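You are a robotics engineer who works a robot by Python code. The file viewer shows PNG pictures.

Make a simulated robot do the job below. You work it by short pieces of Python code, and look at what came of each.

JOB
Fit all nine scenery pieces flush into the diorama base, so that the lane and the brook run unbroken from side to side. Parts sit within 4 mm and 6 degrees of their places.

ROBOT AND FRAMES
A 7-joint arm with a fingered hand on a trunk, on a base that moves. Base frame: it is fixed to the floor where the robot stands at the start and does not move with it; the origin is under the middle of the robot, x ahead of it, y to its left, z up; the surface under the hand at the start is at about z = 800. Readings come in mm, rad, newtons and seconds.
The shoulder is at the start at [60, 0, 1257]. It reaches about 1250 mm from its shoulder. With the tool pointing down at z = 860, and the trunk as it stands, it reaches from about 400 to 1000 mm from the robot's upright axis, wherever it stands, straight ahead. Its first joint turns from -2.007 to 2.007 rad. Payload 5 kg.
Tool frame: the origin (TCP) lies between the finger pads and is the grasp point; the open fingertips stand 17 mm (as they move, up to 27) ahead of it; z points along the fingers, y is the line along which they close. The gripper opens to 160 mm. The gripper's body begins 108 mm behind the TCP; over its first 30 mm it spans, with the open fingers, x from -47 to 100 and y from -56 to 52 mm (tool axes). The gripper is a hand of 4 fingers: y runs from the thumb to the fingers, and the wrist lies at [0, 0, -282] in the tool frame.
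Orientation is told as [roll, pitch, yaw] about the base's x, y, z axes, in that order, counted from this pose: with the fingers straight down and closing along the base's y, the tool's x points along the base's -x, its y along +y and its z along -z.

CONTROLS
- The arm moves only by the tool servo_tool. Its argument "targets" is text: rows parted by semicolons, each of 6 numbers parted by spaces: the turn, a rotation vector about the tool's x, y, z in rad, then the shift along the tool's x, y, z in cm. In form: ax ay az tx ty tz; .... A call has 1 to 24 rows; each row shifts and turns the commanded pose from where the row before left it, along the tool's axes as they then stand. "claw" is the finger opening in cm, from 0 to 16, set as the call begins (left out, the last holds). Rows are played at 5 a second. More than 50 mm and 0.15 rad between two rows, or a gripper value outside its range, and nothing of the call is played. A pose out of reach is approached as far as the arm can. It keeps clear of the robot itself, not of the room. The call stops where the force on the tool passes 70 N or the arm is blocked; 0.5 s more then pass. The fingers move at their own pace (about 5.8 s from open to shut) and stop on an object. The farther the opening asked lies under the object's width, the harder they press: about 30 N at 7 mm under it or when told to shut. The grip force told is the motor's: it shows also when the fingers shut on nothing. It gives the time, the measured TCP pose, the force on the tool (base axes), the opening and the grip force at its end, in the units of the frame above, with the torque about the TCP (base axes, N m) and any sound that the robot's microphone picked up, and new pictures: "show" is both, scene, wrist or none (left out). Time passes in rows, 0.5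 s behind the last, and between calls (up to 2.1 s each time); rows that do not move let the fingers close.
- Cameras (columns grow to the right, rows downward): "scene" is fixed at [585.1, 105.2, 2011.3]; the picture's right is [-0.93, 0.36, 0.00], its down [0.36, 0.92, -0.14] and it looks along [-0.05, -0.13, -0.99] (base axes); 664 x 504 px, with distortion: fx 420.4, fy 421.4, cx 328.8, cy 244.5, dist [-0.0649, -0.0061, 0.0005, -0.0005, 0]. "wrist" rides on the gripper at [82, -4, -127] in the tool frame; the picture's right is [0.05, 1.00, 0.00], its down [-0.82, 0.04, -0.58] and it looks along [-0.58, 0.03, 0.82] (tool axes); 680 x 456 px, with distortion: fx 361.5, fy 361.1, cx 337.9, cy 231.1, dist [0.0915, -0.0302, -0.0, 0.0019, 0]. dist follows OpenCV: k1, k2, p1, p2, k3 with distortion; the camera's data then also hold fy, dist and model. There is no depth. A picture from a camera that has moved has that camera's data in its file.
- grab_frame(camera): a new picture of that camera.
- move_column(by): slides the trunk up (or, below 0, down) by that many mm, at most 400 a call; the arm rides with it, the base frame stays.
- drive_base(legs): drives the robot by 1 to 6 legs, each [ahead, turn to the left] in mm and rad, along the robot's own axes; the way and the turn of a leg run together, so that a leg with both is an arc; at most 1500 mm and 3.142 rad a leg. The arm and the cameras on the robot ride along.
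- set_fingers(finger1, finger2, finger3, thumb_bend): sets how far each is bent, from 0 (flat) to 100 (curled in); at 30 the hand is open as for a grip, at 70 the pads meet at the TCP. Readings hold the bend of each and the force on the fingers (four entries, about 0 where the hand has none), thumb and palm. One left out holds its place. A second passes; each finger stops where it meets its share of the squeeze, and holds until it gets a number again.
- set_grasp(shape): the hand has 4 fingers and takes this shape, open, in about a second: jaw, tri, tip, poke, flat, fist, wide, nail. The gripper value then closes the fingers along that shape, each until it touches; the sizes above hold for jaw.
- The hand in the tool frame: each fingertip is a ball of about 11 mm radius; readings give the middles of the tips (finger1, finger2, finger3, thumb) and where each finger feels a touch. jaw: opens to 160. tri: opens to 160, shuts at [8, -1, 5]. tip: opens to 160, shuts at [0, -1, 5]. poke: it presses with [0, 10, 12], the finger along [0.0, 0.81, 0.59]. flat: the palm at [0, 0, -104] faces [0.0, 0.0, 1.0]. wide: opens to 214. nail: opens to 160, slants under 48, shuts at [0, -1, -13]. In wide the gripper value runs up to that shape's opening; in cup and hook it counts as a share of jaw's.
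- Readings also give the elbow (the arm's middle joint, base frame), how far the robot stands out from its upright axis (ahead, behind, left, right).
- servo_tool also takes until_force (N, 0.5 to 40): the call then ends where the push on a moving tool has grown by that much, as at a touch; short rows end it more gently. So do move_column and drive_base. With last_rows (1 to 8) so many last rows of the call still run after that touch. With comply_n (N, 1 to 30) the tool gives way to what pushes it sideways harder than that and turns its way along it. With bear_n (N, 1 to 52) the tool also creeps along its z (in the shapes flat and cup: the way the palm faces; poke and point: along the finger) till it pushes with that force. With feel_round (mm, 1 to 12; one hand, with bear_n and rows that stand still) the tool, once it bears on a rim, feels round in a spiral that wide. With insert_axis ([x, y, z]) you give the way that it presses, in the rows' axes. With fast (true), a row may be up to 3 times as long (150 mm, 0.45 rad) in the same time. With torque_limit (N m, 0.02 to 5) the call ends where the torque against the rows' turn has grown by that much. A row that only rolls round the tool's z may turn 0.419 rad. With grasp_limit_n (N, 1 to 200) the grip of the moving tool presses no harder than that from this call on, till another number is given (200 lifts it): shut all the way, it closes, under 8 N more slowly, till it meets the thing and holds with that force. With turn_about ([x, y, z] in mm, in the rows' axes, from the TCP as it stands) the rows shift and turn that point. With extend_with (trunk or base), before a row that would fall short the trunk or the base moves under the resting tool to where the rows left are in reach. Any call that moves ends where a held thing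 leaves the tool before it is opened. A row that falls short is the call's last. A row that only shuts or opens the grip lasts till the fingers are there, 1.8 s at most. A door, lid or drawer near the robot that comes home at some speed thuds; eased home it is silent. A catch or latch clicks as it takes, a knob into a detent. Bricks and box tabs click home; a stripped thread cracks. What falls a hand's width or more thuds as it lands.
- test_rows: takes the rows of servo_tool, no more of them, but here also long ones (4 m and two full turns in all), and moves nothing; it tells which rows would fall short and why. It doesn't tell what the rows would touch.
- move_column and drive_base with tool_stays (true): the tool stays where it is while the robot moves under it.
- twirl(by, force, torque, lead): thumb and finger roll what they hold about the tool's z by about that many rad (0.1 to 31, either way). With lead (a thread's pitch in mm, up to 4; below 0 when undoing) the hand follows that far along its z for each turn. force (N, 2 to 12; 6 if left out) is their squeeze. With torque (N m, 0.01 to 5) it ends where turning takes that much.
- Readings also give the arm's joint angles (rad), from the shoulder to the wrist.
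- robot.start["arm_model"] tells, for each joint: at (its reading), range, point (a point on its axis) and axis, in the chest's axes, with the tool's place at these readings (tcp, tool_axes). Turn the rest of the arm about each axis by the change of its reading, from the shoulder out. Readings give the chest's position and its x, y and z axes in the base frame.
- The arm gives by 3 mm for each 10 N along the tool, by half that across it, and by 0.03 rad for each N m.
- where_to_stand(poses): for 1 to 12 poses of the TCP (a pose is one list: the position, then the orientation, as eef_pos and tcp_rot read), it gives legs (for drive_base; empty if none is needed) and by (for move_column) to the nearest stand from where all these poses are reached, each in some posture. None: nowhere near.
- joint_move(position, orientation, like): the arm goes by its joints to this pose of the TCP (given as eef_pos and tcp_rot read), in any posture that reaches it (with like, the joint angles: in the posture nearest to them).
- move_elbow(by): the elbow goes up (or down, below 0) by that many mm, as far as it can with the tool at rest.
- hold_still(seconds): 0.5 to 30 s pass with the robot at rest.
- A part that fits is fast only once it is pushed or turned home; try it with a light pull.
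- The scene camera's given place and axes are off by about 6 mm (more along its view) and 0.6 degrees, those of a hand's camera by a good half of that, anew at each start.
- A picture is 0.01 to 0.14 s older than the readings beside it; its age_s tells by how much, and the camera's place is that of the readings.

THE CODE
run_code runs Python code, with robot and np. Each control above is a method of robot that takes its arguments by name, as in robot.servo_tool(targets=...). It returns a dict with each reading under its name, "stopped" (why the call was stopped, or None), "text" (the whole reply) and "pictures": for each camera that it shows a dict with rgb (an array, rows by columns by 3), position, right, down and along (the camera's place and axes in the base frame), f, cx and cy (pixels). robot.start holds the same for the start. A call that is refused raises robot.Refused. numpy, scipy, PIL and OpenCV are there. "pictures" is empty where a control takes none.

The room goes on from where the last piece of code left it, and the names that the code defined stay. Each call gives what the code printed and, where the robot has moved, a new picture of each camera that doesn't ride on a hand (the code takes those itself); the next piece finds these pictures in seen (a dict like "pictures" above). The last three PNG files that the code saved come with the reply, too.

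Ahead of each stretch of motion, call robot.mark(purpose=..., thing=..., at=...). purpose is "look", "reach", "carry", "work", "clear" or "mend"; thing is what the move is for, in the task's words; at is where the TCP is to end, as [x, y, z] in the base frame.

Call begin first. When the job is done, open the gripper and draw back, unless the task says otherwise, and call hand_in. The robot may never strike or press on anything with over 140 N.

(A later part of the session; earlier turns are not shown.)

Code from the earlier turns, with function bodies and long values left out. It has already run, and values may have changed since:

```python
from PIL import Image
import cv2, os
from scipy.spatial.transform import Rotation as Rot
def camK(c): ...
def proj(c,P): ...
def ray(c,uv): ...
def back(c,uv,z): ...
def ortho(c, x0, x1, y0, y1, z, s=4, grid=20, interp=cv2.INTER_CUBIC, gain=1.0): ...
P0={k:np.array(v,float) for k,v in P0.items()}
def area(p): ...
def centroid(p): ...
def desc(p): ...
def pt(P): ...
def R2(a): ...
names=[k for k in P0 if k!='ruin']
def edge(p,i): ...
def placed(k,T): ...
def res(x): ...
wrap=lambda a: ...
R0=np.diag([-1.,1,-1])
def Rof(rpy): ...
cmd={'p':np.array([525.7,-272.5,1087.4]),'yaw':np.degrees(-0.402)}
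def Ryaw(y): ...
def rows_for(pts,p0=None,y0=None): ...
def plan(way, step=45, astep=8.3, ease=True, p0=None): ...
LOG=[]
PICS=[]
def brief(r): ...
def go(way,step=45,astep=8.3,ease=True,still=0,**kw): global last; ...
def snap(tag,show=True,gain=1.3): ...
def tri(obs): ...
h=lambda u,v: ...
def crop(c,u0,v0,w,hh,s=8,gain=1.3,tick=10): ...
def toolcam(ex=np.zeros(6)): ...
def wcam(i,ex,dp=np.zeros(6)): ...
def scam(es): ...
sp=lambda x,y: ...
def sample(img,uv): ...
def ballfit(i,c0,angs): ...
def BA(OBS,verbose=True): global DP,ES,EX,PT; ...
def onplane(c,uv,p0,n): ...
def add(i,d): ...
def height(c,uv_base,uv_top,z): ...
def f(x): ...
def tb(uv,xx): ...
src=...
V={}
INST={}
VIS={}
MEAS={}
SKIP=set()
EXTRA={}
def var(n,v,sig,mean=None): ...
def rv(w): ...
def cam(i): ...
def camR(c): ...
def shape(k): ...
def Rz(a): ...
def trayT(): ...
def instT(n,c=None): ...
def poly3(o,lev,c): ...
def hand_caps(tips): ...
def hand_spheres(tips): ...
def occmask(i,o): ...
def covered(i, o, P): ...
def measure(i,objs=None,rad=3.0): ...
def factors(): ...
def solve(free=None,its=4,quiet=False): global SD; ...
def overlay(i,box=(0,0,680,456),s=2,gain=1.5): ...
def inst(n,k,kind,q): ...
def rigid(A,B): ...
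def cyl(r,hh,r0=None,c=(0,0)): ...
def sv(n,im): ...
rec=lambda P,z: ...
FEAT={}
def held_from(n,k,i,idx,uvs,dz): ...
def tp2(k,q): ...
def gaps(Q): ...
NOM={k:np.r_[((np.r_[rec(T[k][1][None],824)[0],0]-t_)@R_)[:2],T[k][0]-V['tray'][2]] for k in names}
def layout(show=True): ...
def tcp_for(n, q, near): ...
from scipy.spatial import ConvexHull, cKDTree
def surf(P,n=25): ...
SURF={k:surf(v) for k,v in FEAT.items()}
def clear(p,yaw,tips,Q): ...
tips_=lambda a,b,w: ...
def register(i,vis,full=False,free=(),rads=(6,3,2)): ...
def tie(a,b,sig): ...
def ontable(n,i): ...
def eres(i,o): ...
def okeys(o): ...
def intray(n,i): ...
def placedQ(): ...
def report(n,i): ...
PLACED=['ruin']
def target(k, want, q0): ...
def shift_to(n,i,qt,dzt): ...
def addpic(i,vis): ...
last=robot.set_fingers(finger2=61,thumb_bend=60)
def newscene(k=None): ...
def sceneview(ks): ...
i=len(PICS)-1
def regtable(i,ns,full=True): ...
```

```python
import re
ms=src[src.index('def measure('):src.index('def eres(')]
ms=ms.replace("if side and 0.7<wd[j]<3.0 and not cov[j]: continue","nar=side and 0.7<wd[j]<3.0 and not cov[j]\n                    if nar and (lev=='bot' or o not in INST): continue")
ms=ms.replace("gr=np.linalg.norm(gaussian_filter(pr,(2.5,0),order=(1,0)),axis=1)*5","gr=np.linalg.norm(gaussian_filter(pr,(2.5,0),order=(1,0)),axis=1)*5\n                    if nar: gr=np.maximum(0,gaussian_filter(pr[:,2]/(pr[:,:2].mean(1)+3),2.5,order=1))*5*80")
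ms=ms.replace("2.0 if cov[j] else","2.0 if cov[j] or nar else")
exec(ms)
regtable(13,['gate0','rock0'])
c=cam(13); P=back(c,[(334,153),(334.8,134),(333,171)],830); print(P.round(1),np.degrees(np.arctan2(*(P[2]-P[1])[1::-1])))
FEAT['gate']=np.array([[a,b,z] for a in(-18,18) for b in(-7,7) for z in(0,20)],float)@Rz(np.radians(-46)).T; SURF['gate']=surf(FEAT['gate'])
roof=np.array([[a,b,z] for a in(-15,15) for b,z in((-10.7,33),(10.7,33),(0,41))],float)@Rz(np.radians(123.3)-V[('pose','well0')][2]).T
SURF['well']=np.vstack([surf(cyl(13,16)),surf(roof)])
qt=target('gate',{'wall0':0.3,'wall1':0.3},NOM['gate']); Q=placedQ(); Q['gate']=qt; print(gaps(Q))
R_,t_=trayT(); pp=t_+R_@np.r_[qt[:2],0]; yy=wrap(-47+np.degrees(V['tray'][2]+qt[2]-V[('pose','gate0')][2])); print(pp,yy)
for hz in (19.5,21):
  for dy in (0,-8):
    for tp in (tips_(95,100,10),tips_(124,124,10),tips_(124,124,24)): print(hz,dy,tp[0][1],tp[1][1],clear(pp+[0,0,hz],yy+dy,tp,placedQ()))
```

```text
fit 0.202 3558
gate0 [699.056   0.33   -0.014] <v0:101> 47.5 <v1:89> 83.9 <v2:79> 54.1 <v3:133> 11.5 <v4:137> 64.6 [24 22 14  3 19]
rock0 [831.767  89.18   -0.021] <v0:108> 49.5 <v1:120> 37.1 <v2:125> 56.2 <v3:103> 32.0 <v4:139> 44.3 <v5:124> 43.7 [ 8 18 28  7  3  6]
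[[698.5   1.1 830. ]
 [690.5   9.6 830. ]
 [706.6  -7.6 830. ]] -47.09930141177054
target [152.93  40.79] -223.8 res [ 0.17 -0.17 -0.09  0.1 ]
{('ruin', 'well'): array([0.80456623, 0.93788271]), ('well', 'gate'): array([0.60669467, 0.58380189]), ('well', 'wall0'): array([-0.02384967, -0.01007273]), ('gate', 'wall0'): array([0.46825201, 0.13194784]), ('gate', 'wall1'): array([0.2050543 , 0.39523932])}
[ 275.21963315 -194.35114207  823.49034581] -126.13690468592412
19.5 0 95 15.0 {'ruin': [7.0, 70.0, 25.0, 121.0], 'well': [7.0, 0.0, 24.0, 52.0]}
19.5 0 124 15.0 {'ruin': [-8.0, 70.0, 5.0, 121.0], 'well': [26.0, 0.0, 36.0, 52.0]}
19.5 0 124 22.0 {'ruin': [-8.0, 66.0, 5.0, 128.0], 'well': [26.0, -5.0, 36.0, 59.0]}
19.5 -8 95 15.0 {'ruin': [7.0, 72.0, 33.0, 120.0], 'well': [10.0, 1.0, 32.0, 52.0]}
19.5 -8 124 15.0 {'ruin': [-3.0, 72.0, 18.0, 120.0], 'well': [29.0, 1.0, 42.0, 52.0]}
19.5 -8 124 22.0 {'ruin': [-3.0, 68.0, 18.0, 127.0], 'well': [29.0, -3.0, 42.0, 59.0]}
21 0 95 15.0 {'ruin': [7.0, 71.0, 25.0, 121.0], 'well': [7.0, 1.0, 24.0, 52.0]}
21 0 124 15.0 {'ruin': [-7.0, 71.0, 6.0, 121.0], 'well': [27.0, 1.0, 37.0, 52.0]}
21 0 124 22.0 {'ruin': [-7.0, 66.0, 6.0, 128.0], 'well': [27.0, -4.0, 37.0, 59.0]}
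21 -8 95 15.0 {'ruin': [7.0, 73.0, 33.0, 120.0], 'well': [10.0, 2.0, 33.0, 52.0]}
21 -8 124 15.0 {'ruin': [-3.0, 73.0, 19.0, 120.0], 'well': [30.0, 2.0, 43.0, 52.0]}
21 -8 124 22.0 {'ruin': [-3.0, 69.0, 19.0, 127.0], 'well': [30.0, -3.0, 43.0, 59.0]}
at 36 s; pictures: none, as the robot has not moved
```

```python
src3=r'''
cmd.setdefault('roll',0.); cmd.setdefault('pitch',0.)
def Rc(y,r=0,p=0): return Rof(np.radians([r,p,y]))
def cur(): return np.array([*cmd['p'],cmd['yaw'],cmd['roll'],cmd['pitch']])
def rows_for(pts):
    a=cur(); out=[]
    for q in pts:
        Ra=Rc(*a[3:]); d=Ra.T@(q[:3]-a[:3])/10; w=Rot.from_matrix(Ra.T@Rc(*q[3:])).as_rotvec()
        out.append(' '.join(f'{x:.5f}' for x in (*w,*d))); a=q
    return '; '.join(out)
def plan(way,step=45,astep=8.3,ease=True):
    W=[cur()]
    for q in way: W.append(np.r_[q,W[-1][len(q):]])
    W=np.array(W,float)
    for _ in range(3):
        if len(W)>2:
            N=[W[0]]
            for i in range(1,len(W)-1):
                for j in (i-1,i+1):
                    L=np.linalg.norm(W[j,:3]-W[i,:3]); f=min(0.25,30/max(L,1e-6)); N.append(W[i]+(W[j]-W[i])*f)
            N.append(W[-1]); W=np.array(N)
    c=np.maximum(np.linalg.norm(np.diff(W[:,:3],axis=0),axis=1)/step,np.linalg.norm(np.diff(W[:,3:],axis=0),axis=1)/astep)
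    s=np.r_[0,np.cumsum(c)]; n=max(1,int(np.ceil(s[-1])))
    while True:
        wt=np.ones(n)
        if ease and n>=3: wt[0]=wt[-1]=0.5
        if wt.sum()>=s[-1]-1e-9: break
        n+=1
    t=np.cumsum(wt)/wt.sum()*s[-1]
    return np.stack([np.interp(t,s,W[:,i]) for i in range(6)],1)
def go(way,step=45,astep=8.3,ease=True,still=0,**kw):
    global last
    pts=plan(way,step,astep,ease); pts=np.vstack([pts]+[pts[-1:]]*still)
    assert len(pts)<=24,len(pts)
    r=robot.servo_tool(targets=rows_for(pts),**kw)
    cmd['p']=pts[-1,:3].copy(); cmd['yaw'],cmd['roll'],cmd['pitch']=pts[-1,3:]
    last=r; LOG.append((cur(),r)); brief(r)
    if r['stopped']: print(r['text'])
    return r
def clear(p,ypr,tips,Q):
    S=hand_spheres(tips); C=S[:,:3]@Rc(*np.atleast_1d(ypr)).T+p; R,t=trayT(); res={}
    for k,q in Q.items():
        P=(SURF[k]@Rz(q[2]).T+[q[0],q[1],0])@R.T+t
        d=(cKDTree(P).query(C)[0]-S[:,3]).reshape(4,-1).min(1)
        if d.min()<15: res[k]=d.round(0).tolist()
    return res
def shift_to(n,i,qt,dzt,level=False):
    # the command that brings held piece n (as seen in picture i) to tray pose qt, dzt over its seat
    c=cam(i); Rh,th=instT(n,c); R,t=trayT(); q,dz,_=intray(n,i)
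    D=R@Rz(qt[2])@Rh.T if level else Rz(qt[2]-q[2])
    p1=t+R@np.r_[qt[:2],V['z'][2]+dzt]+D@(c['pt']-th)
    c6=PICS[i]['cmd6']; e=np.degrees(Rot.from_matrix(D@Rc(*c6[3:])@R0).as_euler('xyz'))
    return [*(c6[:3]+p1-c['pt']),cmd['yaw']+wrap(e[2]-cmd['yaw']),e[0],e[1]]
def snap(tag,show=False,gain=1.3):
    c=dict(robot.grab_frame(camera='wrist')['pictures']['wrist'])
    c['tag']=tag; c['r']={k:v for k,v in last.items() if k!='pictures'}; c['cmd']=(cmd['p'].copy(),cmd['yaw']); c['cmd6']=cur()
    PICS.append(c); print('pic',len(PICS)-1,tag)
    if show: Image.fromarray(np.clip(c['rgb']*gain,0,255).astype(np.uint8)).resize((1360,912),Image.LANCZOS).save(f'w{len(PICS)-1}.png')
    return len(PICS)-1
def held_from_table(n,n0,i):
    addpic(i,[]); c=cam(i); U=c['Rt']@R0; R,t=instT(n0); M=U.T@R; th=np.arctan2(M[1,0],M[0,0]); w=Rot.from_matrix(M@Rz(-th)).as_rotvec()
    inst(n,INST[n0][0],'held',[*(U.T@(t-c['pt'])),th,w[0],w[1]])
'''
exec(src3)
fw=np.array([np.cos(np.radians(yy)),np.sin(np.radians(yy)),0])
for off in (0,5):
  for ro in (4,7):
    for tp in (tips_(95,100,10),tips_(108,108,10),tips_(124,124,18)): print(off,ro,tp[0][1],tp[1][1],clear(pp+[0,0,20]+fw*off,[yy,ro],tp,placedQ()))
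```

```text
0 4 95 15.0 {'ruin': [8.0, 73.0, 25.0, 121.0], 'well': [8.0, 3.0, 25.0, 52.0]}
0 4 108 15.0 {'ruin': [1.0, 73.0, 18.0, 121.0], 'well': [18.0, 3.0, 29.0, 52.0]}
0 4 124 19.0 {'ruin': [-1.0, 70.0, 11.0, 125.0], 'well': [29.0, -0.0, 38.0, 56.0]}
0 7 95 15.0 {'ruin': [9.0, 75.0, 26.0, 120.0], 'well': [9.0, 4.0, 26.0, 52.0]}
0 7 108 15.0 {'ruin': [5.0, 75.0, 20.0, 120.0], 'well': [20.0, 4.0, 31.0, 52.0]}
0 7 124 19.0 {'ruin': [4.0, 72.0, 15.0, 124.0], 'well': [31.0, 1.0, 40.0, 56.0]}
5 4 95 15.0 {'ruin': [8.0, 75.0, 26.0, 122.0], 'well': [8.0, 3.0, 29.0, 53.0]}
5 4 108 15.0 {'ruin': [1.0, 75.0, 20.0, 122.0], 'well': [18.0, 3.0, 33.0, 53.0]}
5 4 124 19.0 {'ruin': [-1.0, 72.0, 14.0, 126.0], 'well': [29.0, 0.0, 41.0, 57.0]}
5 7 95 15.0 {'ruin': [9.0, 76.0, 27.0, 121.0], 'well': [9.0, 5.0, 30.0, 53.0]}
5 7 108 15.0 {'ruin': [5.0, 76.0, 22.0, 121.0], 'well': [20.0, 5.0, 34.0, 53.0]}
5 7 124 19.0 {'ruin': [3.0, 73.0, 19.0, 125.0], 'well': [31.0, 1.0, 42.0, 57.0]}
at 36 s; pictures: none, as the robot has not moved
```

```python
err=cam(13)['pt']-cmd['p']; print(err)
go([[701.6-err[0]*.7,-1.4-err[1]*.7,868,-47,7,0],[701.6-err[0]*.7,-1.4-err[1]*.7,831.2,-47,7,0]],step=22,claw=2.7)
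i=snap('at gate',show=True); print(last['bend'])
regtable(i,['gate0'],False)
```

```text
[ 0.69964276 -0.28676466  0.17374346]
t 37.5 pos [700.1, -3.1, 832.3] rot [  7.1    0.11 -47.1 ] F [0.5, 0.2, 0.4] w 27.3 ff 0.1 [0.0, 0.0, 0.0, 0.0, 0.0, 0.0] stop None | cmd [701.1  -1.2 831.2] -47.0
pic 14 at gate
[3.0, 63.0, 2.0, 63.0]
gate0 [699.062   0.327  -0.012] <v0:101> 47.5 <v1:90> 83.7 <v2:79> 54.1 <v3:133> 11.4 <v4:138> 64.7 [38 13 20  0 15]
at 38 s; pictures: scene, w14.png
```

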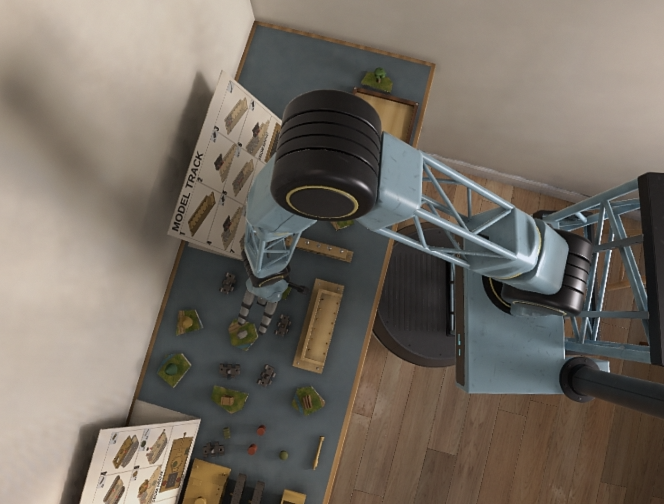

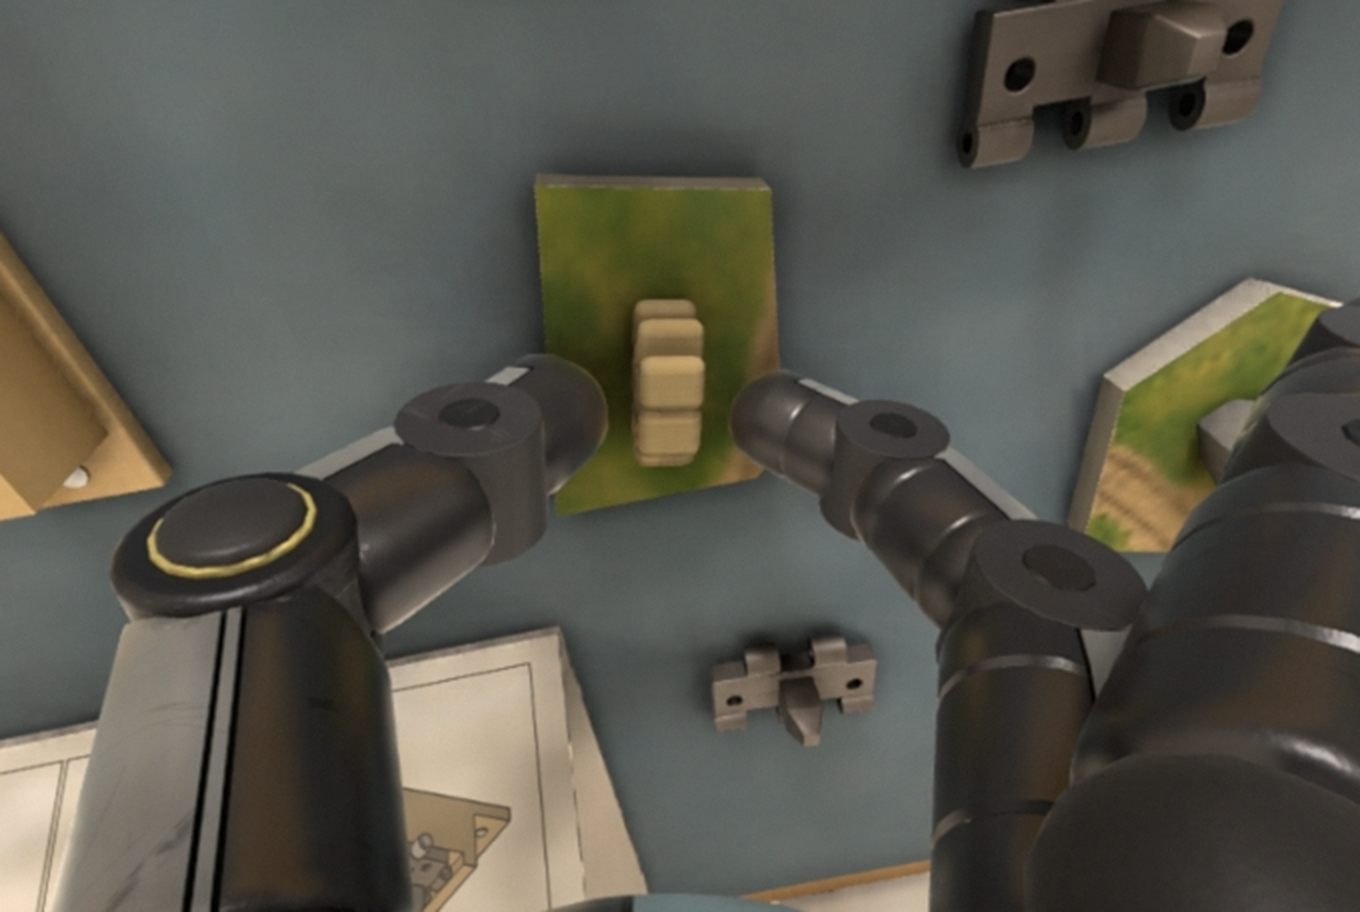

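```python
print(cam(14)['pt'])
go([cur()-[0,0,0.7,0,0,0]],claw=0,grasp_limit_n=22,still=2)
print(last['bend'],last['touch'],last.get('mean force'))
i=snap('gate gripped')
held_from_table('gateH','gate0',i); q0=V[('pose','gateH')].copy()
register(i,['gateH'],free=[('pose','gateH')]); print(q0.round(3),V[('pose','gateH')].round(3)); print(poly3('gateH','top',cam(i))[:,2])
sv('c0',overlay(i))
```

```text
[700.87822659  -2.32913254 831.91294719]
t 39.6 pos [702.2, -0.8, 831.8] rot [  7.1   0.  -47.1] F [0.3, 0.4, -0.1] w 11.3 ff 22.1 [0.0, 18.8, 0.0, 0.0, 18.8, 0.1] stop None | cmd [701.1  -1.2 830.5] -47.0
[22.0, 69.0, 23.0, 67.0] [None, [0.3, 5.7, 5.2], None, [0.8, -7.3, 4.3]] [-0.12, -0.33, -0.02]
pic 15 gate gripped
dp [-0.54 -0.2  -0.65] [0. 0. 0.] {'gateH': (80, 0.12)}
[ -2.737  -3.515 -20.15    0.806  -0.124   0.   ] [ -2.833  -2.993 -20.14    0.81   -0.111   0.001]
[811.10778603 810.47794961 810.41401617 811.12646063 811.21404435]
at 40 s; pictures: scene, c0.png
```

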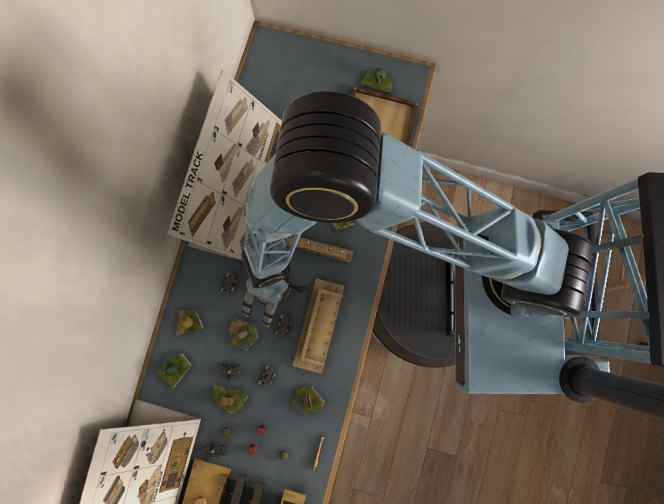

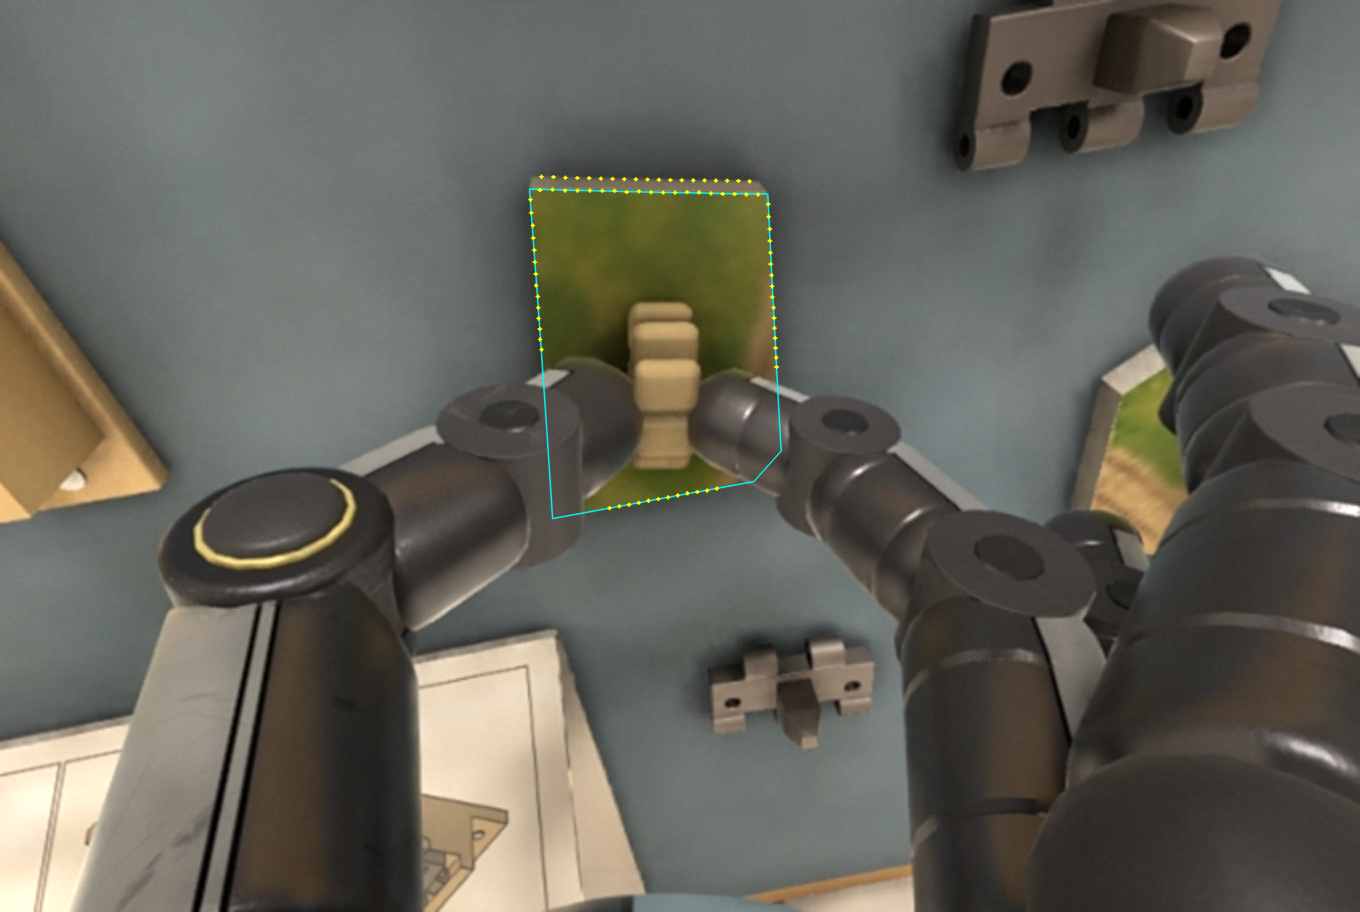

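```python
def ontable(n,i):
    j=np.argsort(poly3(n,'top',cam(i))[:,2])[:2]
    def f():
        z=poly3(n,'top',cam(i))[:,2]-V['z'][0]; return np.r_[z[j]/0.25,z/1.5]
    EXTRA[(n,'table')]=([('pose',n),('dp',i),'z'],f,5)
ontable('gateH',15); solve(its=2); print(V[('pose','gateH')].round(3))
qg=target('gate',{'wall0':0.1,'wall1':0.1},NOM['gate'])
tg=shift_to('gateH',15,qg+[-1.2,8,0],45); print(np.round(tg,1))
robot.mark(purpose='carry',thing='scenery piece with the sandbags',at=[round(x,1) for x in shift_to('gateH',15,qg,0)[:3]])
go([[*cmd['p'][:2],925],[tg[0],tg[1],925,tg[3]],tg],step=40)
i=snap('gate over slot'); print(last['bend'])
def reheld(n,i,prev,full=True):
    inst(n,INST[prev][0],'held',V[('pose',prev)]); tie(prev,n,[.5,.5,.2,.02,.01,.02])
    register(i,[n,'rin','rout']+PLACED,full,[('pose',n)]); print('slip',(V[('pose',n)]-V[('pose',prev)]).round(3)); return report(n,i)
reheld('gateH2',i,'gateH'); sv('c0',overlay(i))
```

```text
fit 0.202 3731
[ -2.859  -2.987 -20.058   0.809  -0.118   0.   ]
target [153.17  40.53] -223.85 res [ 0.05 -0.05 -0.03  0.03]
[ 269.6 -204.   888.  -126.3    7.     0. ]
t 43.3 pos [268.1, -203.9, 887.9] rot [   6.76   -0.23 -126.28] F [-0.7, -0.5, -0.8] w 11.3 ff 22.2 [0.1, 18.6, 0.0, 0.0, 18.6, 0.0] stop None | cmd [ 269.6 -204.   888. ] -126.26
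pic 16 gate over slot
[27.0, 69.0, 26.0, 67.0]
fit 0.208 4203
fit 0.208 4201
dp [ 0.54 -0.1  -0.37] [ 0.07 -0.08 -0.01] {'gateH2': (77, 0.12), 'rin': (136, 0.23), 'rout': (163, 0.3), 'ruin': (41, 0.17), 'wellP': (47, 0.24)}
slip [-0.034  0.05  -0.009 -0.002  0.001 -0.001]
gate at [153.27  49.73] 136.12 dz 43.8 tilt [ 0.09 -0.15] {'well': [2.38, 2.58], 'wall0': [9.4, 9.25], 'wall1': [0.03, 0.05]}
at 43 s; pictures: scene, c0.png
```

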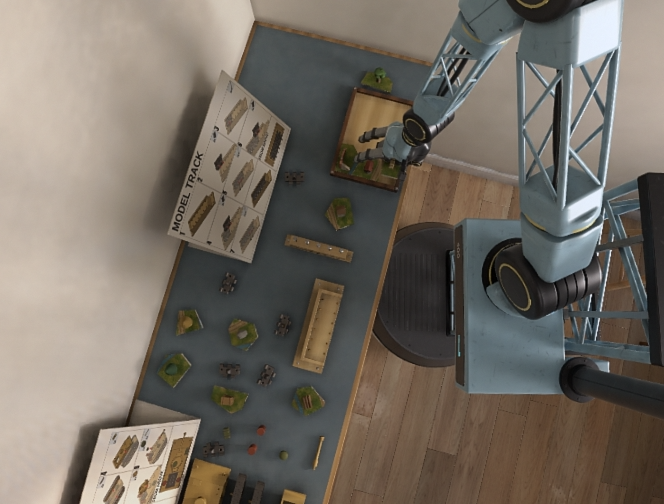

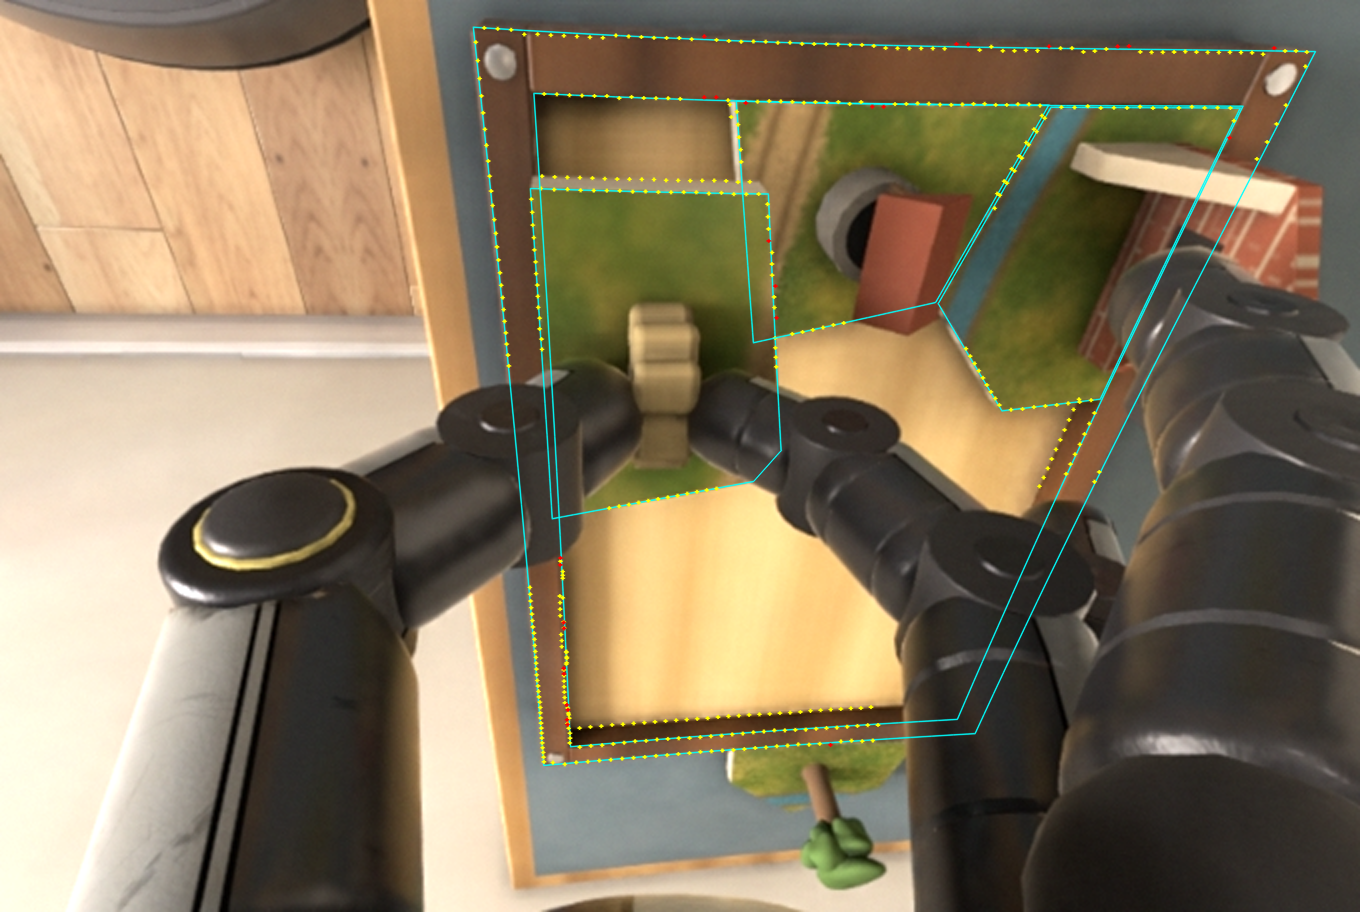

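```python
for j in sorted(VIS):
    if 'cmd' in PICS[j]: print(j,PICS[j]['tag'],(cam(j)['pt']-PICS[j]['cmd'][0]).round(2),(np.array(PICS[j]['r']['eef_pos'])-cam(j)['pt']).round(2))
qg=target('gate',{'wall0':0.1,'wall1':0.1},NOM['gate'])
tg=shift_to('gateH2',16,qg+[-1.0,9,0],3); print(np.round(tg,2))
for dz in (30,20,10,0): print(clear(np.array(tg[:3])+[0,0,dz],tg[3:],last['fingertips'],placedQ()))
```

```text
2 way to well [-0.18  0.    0.11] [0.18 0.5  0.09]
3 above well [ 0.03 -0.48 -0.21] [-0.53 -0.72 -0.69]
5 at well [-0.37 -0.24  1.22] [0.07 0.04 0.08]
6 well gripped [-0.52  0.16 -0.29] [ 0.22  0.04 -0.61]
7 carry well [-0.03 -0.62  0.05] [-0.07 -1.18  0.05]
8 well over slot [ 0.33 -0.43  0.13] [ 0.5  -0.19 -0.23]
9 idle fingers out [ 0.16 -0.58 -0.05] [ 0.38 -0.24 -0.25]
10 well low [-0.05 -0.3   0.24] [-0.12  0.87  0.75]
11 well in corner [ 0.21 -0.34  0.4 ] [-0.33 -1.51  0.25]
12 well placed [0.31 0.42 0.58] [-0.53 -0.37  0.22]
13 above gate [ 0.59 -0.22  0.12] [ 0.71 -0.38  0.08]
14 at gate [-0.29 -1.02  0.65] [-0.72 -0.88  0.45]
15 gate gripped [0.54 0.2  0.64] [0.54 0.2  0.66]
16 gate over slot [-0.94  0.01 -0.5 ] [-0.54  0.1   0.37]
target [153.21  40.5 ] -223.85 res [ 0.06 -0.06 -0.03  0.03]
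[ 270.57 -204.45  847.22 -126.23    7.      0.  ]
{}
{}
{'well': [16.0, 11.0, 38.0, 51.0]}
{'ruin': [11.0, 79.0, 31.0, 120.0], 'well': [13.0, 7.0, 35.0, 52.0]}
at 43 s; pictures: none, as the robot has not moved
```

```python
go([[tg[0],tg[1],866,*tg[3:]],tg],step=8,until_force=3)
i=snap('gate low',show=True)
register(i,['gateH2','rin','rout']+PLACED); MEAS.pop((i,'gateH2'),None); report('gateH2',i); print(last['bend'])
```

```text
t 45.5 pos [271.1, -205.7, 847.9] rot [   7.22   -0.23 -126.34] F [-0.2, 0.0, -0.3] w 11.3 ff 22.1 [0.1, 18.6, 0.0, 0.0, 18.6, 0.0] stop None | cmd [ 270.6 -204.5  847.2] -126.23
pic 17 gate low
dp [-0.87  0.35 -0.86] [ 0.06 -0.05  0.02] {'gateH2': (74, 0.19), 'rin': (76, 0.09), 'rout': (172, 0.25), 'ruin': (37, 0.3), 'wellP': (47, 0.29)}
gate at [151.04  49.88] 136.09 dz 3.31 tilt [ 0.53 -0.18] {'well': [0.19, 0.43], 'wall0': [9.56, 9.39], 'wall1': [2.28, 2.27]}
[27.0, 69.0, 26.0, 67.0]
at 46 s; pictures: scene, w17.png
```

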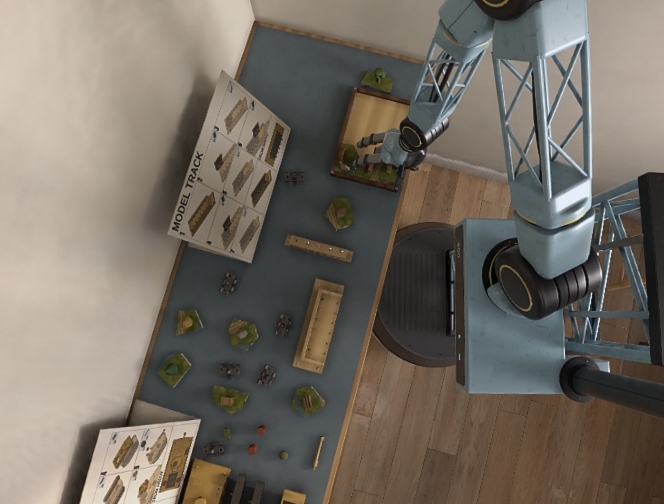

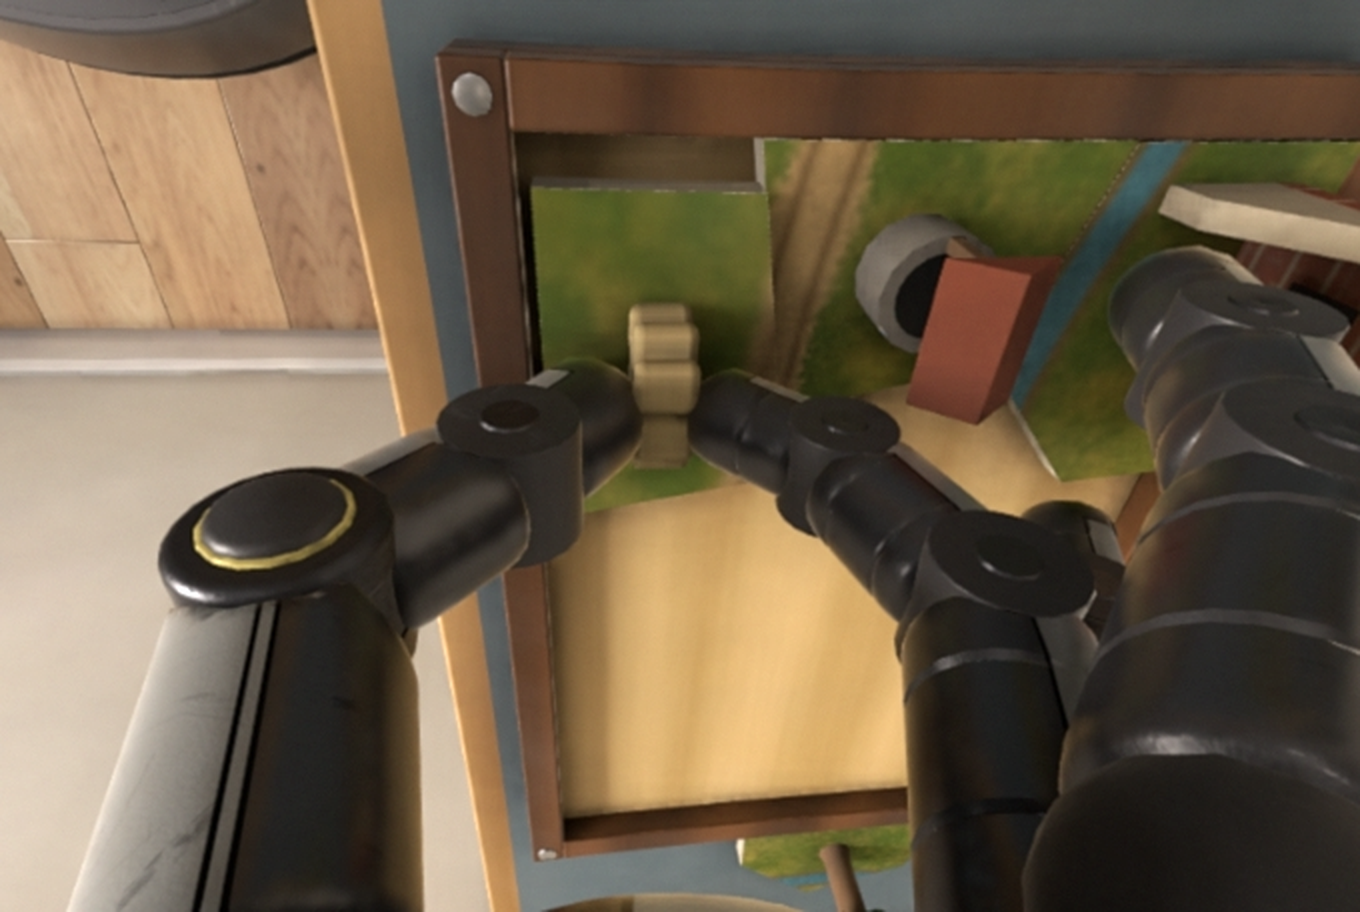

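```python
robot.mark(purpose='work',thing='scenery piece with the sandbags',at=[round(x,1) for x in shift_to('gateH2',17,qg,0)[:3]])
t1=shift_to('gateH2',17,qg+[-0.1,-0.1,0],1.0); t2=shift_to('gateH2',17,qg+[-0.1,-0.2,0],-0.8)
go([t1,t2],step=2.5,still=2); print(last.get('mean force'),last['ft_torque'])
i=snap('gate seated',show=True)
def seatcheck(n,i):
    addpic(i,[n,'rin','rout']+PLACED)
    for e in range(len(shape(INST[n][0]))): SKIP.add((i,n,e))
    register(i,[n,'rin','rout']+PLACED); return report(n,i)
seatcheck('gateH2',i)
```

```text
t 47.2 pos [274.3, -196.2, 843.9] rot [   7.22   -0.23 -126.34] F [-1.1, -1.5, 3.4] w 11.7 ff 21.9 [0.0, 20.4, 0.0, 0.1, 20.3, 0.0] stop None | cmd [ 274.5 -195.5  843.1] -126.17
[-1.57, -1.76, 3.2] [0.0, 0.03, 0.03]
pic 18 gate seated
dp [-0.14 -0.38 -0.05] [ 0.02 -0.02  0.03] {'rin': (105, 0.17), 'rout': (161, 0.12), 'ruin': (26, 0.21), 'wellP': (37, 0.34)}
gate at [153.04  40.5 ] 136.1 dz 0.11 tilt [ 0.53 -0.22] {'well': [0.43, 0.65], 'wall0': [0.18, 0.02], 'wall1': [0.27, 0.28]}
at 47 s; pictures: scene, w18.png
```

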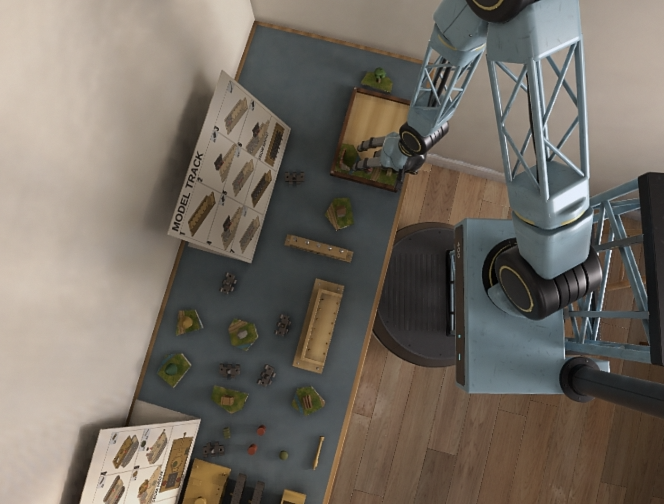

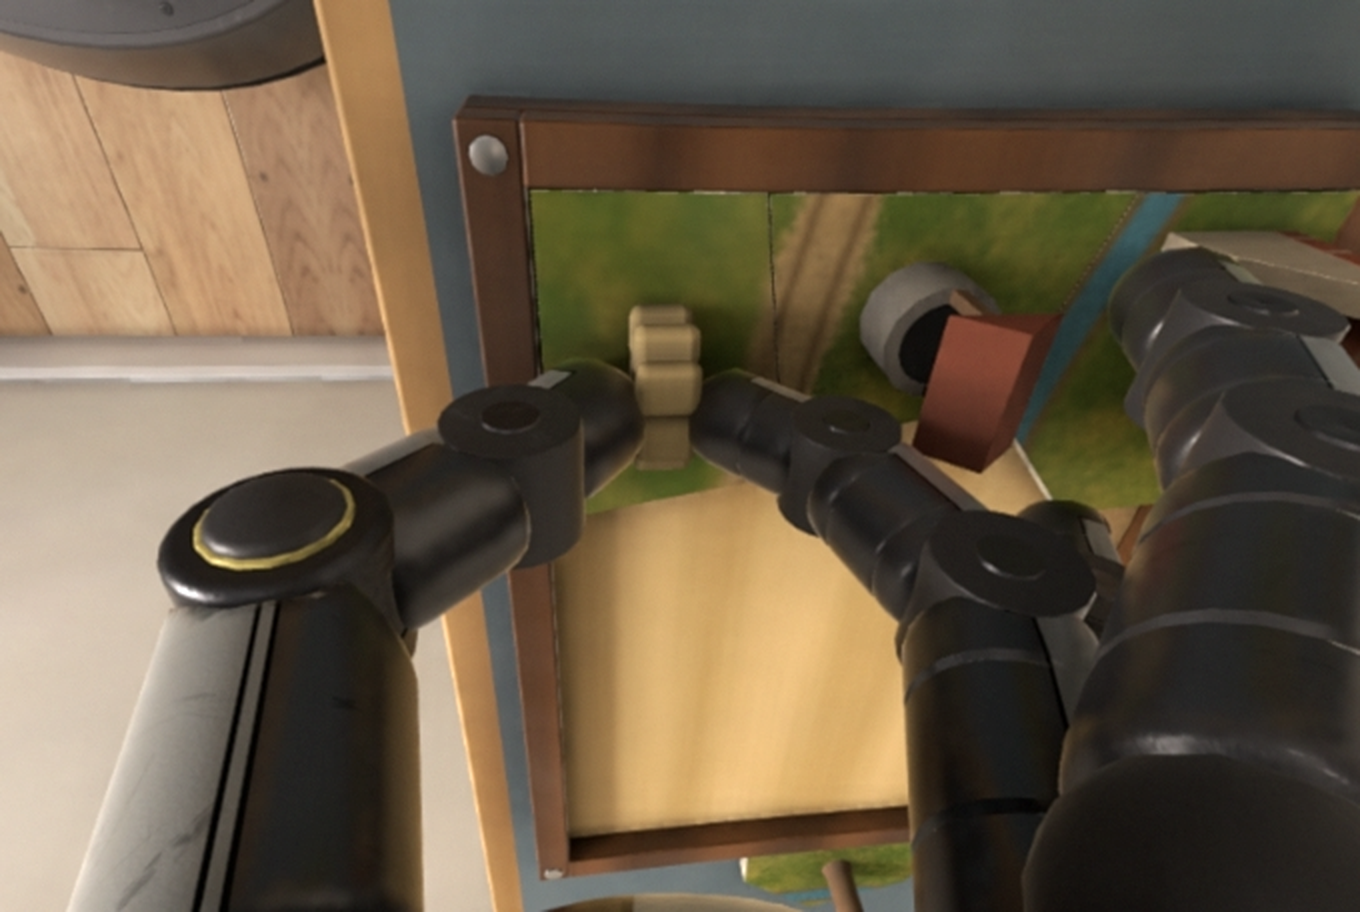

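```python
def release(k,n,iseat,thing,f2,th,z=918,f1=None,f3=None,way=None):
    global last
    robot.mark(purpose='clear',thing=thing,at=[round(cmd['p'][0],1),round(cmd['p'][1],1),z])
    b=last['bend']
    last=robot.set_fingers(finger1=b[0] if f1 is None else f1,finger2=f2,finger3=b[2] if f3 is None else f3,thumb_bend=th); brief(last); print(last['fingertips'])
    assert last['finger forces'][4]<8 and last['finger forces'][1]<8
    go(way or [[*cmd['p'][:2],z]],step=25)
    i=snap(k+' placed')
    inst(k+'P',k,'placed',intray(n,iseat)[0]); PLACED.append(k+'P')
    register(i,['rin','rout']+PLACED,True,[('pose',k+'P')],rads=(4,3,2)); report(k+'P',i)
    sv('c0',overlay(i)); return i
i=release('gate','gateH2',18,'scenery piece with the sandbags',66.5,64.5)
sv('c1',crop(PICS[i],250,30,300,190,4,1.5,tick=1000))
```

```text
t 48.5 pos [272.3, -193.9, 844.2] rot [   6.88    0.   -126.28] F [-4.4, 3.6, 3.6] w 106.5 ff 6.1 [0.0, 1.4, 0.0, 0.0, 9.6, 0.0] stop None | cmd [ 274.5 -195.5  843.1] -126.17
[[30.4, 95.1, 3.8], [0.4, 18.9, 5.1], [-30.0, 95.7, 3.6], [0.4, -23.1, 5.2]]
Traceback (most recent call last):
  File "code44", line 13, in <module>
    i=release('gate','gateH2',18,'scenery piece with the sandbags',66.5,64.5)
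  File "code44", line 7, in release
    assert last['finger forces'][4]<8 and last['finger forces'][1]<8
           ^^^^^^^^^^^^^^^^^^^^^^^^^^^^^^^^^^^^^^^^^^^^^^^^^^^^^^^^^
AssertionError
at 48 s; pictures: scene
```

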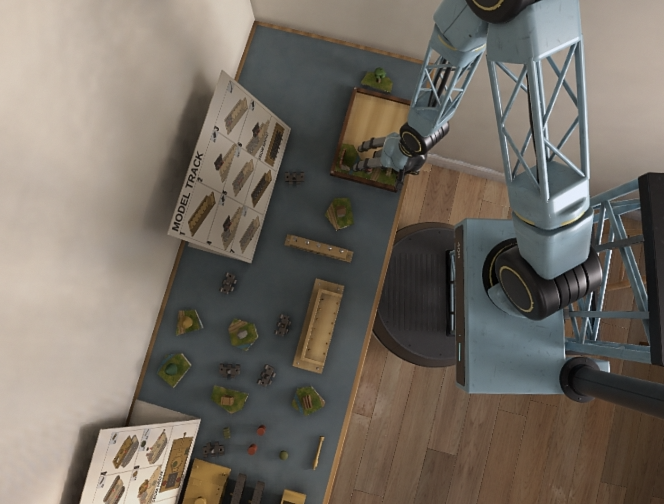

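```python
print(last['text']); i=snap('gate opened',show=True)
```

```text
clock: 48.5
eef_pos: [272.3, -193.9, 844.2]
tcp_rot: [0.12, 0.0, -2.204]
force: [-4.4, 3.6, 3.6]
mean force: [-0.85, -0.13, 1.86]
ft_torque: [0.12, 0.14, 0.0]
grip_width: 106.5
finger_force: 6.1
shape: fingers
bend: [27.0, 66.0, 27.0, 66.0]
finger forces: [0.0, 1.4, 0.0, 0.0, 9.6, 0.0]
fingertips: [[30.4, 95.1, 3.8], [0.4, 18.9, 5.1], [-30.0, 95.7, 3.6], [0.4, -23.1, 5.2]]
touch: [-, [-0.6, 10.2, 5.5], -, [-0.6, -25.8, 18.3]]
joint angles: [1.084, 0.766, 0.052, 2.48, -0.264, -0.194, -0.553]
elbow: [230.8, -183.0, 1588.0]
trunk travel left (down, up): [-612.0, 378.0]
robot x, y, heading: [142.7, 216.5, -0.399]
stands out: [398.0, 310.0, 350.0, 425.0]
chest position: [140.1, 219.1, 1257.1]
chest axes: [[0.9202, -0.3914, 0.0003], [0.3914, 0.9202, -0.0001], [-0.0003, 0.0002, 1.0]]
pic 19 gate opened
at 48 s; pictures: w19.png
```

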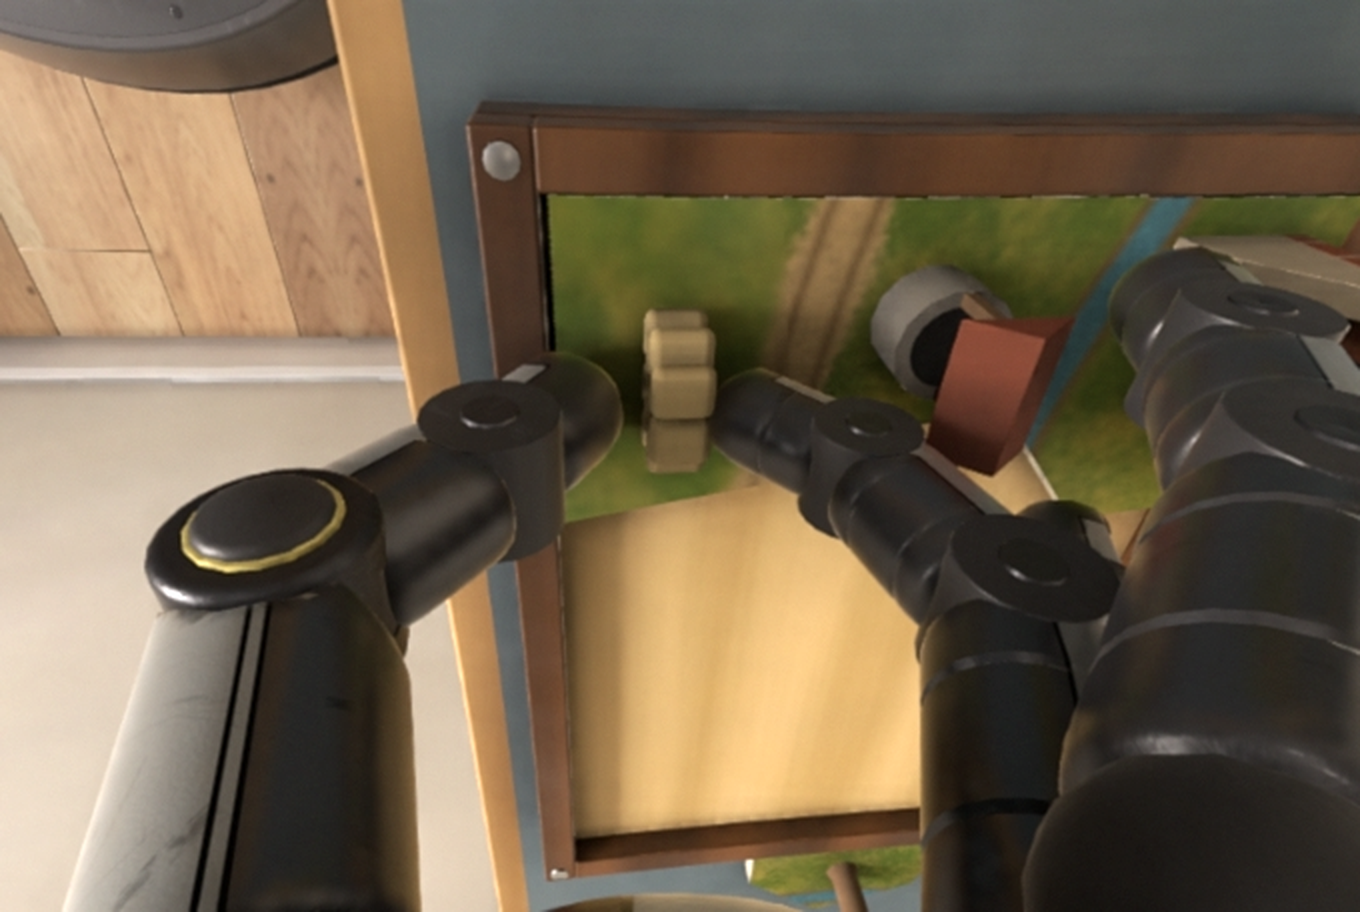

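```python
def after_release(k,n,iseat):
    i=snap(k+' placed')
    inst(k+'P',k,'placed',intray(n,iseat)[0]); PLACED.append(k+'P')
    register(i,['rin','rout']+PLACED,True,[('pose',k+'P')],rads=(4,3,2)); report(k+'P',i)
    sv('c0',overlay(i)); return i
def fork(n):
    # a placed piece may have been nudged: give it a fresh pose from now on
    m=n+'+'; inst(m,INST[n][0],'placed',V[('pose',n)]); PLACED[PLACED.index(n)]=m; tie(n,m,[.7,.7,.01]); return m
go([[*cmd['p'][:2],918]],step=16)
fork('wellP')
i=after_release('gate','gateH2',18); report(PLACED[1],i)
sv('c1',crop(PICS[i],250,30,300,190,4,1.5,tick=1000))
```

```text
t 49.5 pos [275.6, -195.6, 886.5] rot [   7.1    -0.17 -126.28] F [-0.3, -0.4, -0.2] w 108.1 ff 0.1 [0.0, 0.0, 0.1, 0.0, 0.0, 0.0] stop stopped in row 4: the held thing left the tool; the commanded pose is now the measured one | cmd [ 274.5 -195.5  918. ] -126.17
clock: 49.5
eef_pos: [275.6, -195.6, 886.5]
tcp_rot: [0.124, -0.003, -2.204]
force: [-0.3, -0.4, -0.2]
ft_torque: [-0.06, -0.01, -0.02]
grip_width: 108.1
finger_force: 0.1
shape: fingers
bend: [27.0, 67.0, 27.0, 64.0]
finger forces: [0.0, 0.0, 0.1, 0.0, 0.0, 0.0]
fingertips: [[30.4, 95.1, 3.8], [-0.2, 17.6, 5.7], [-30.0, 95.7, 3.6], [-0.1, -23.9, 4.2]]
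joint angles: [1.119, 0.658, 0.094, 2.506, -0.278, -0.112, -0.538]
elbow: [217.2, -144.1, 1628.6]
joints allow a turn about the tool's z of: [5.236, -3.665]
trunk travel left (down, up): [-612.0, 378.0]
robot x, y, heading: [142.8, 216.5, -0.399]
stands out: [400.0, 310.0, 350.0, 407.0]
chest position: [140.4, 219.1, 1257.1]
chest axes: [[0.9203, -0.3912, 0.0002], [0.3912, 0.9203, -0.0003], [-0.0001, 0.0003, 1.0]]
stopped in row 4: the held thing left the tool; the commanded pose is now the measured one
pic 20 gate placed
fit 0.214 5112
fit 0.215 5114
dp [-0.08 -1.06 15.26] [ 0.01 -0.03  0.02] {'rin': (70, 0.58), 'rout': (142, 0.18), 'wellP+': (7, 0.18), 'gateP': (30, 0.3)}
gate at [152.31  41.74] 136.97 dz 0.0 tilt [0. 0.] {'well': [0.5, -0.38], 'wall0': [1.11, 1.67], 'wall1': [0.75, 2.05]}
well at [93.35 27.37] -34.13 dz 0.0 tilt [0. 0.] {'ruin': [0.61, 0.8], 'gate': [0.5, -0.38], 'wall0': [0.22, 0.18]}
at 49 s; pictures: scene, c0.png, c1.png
```

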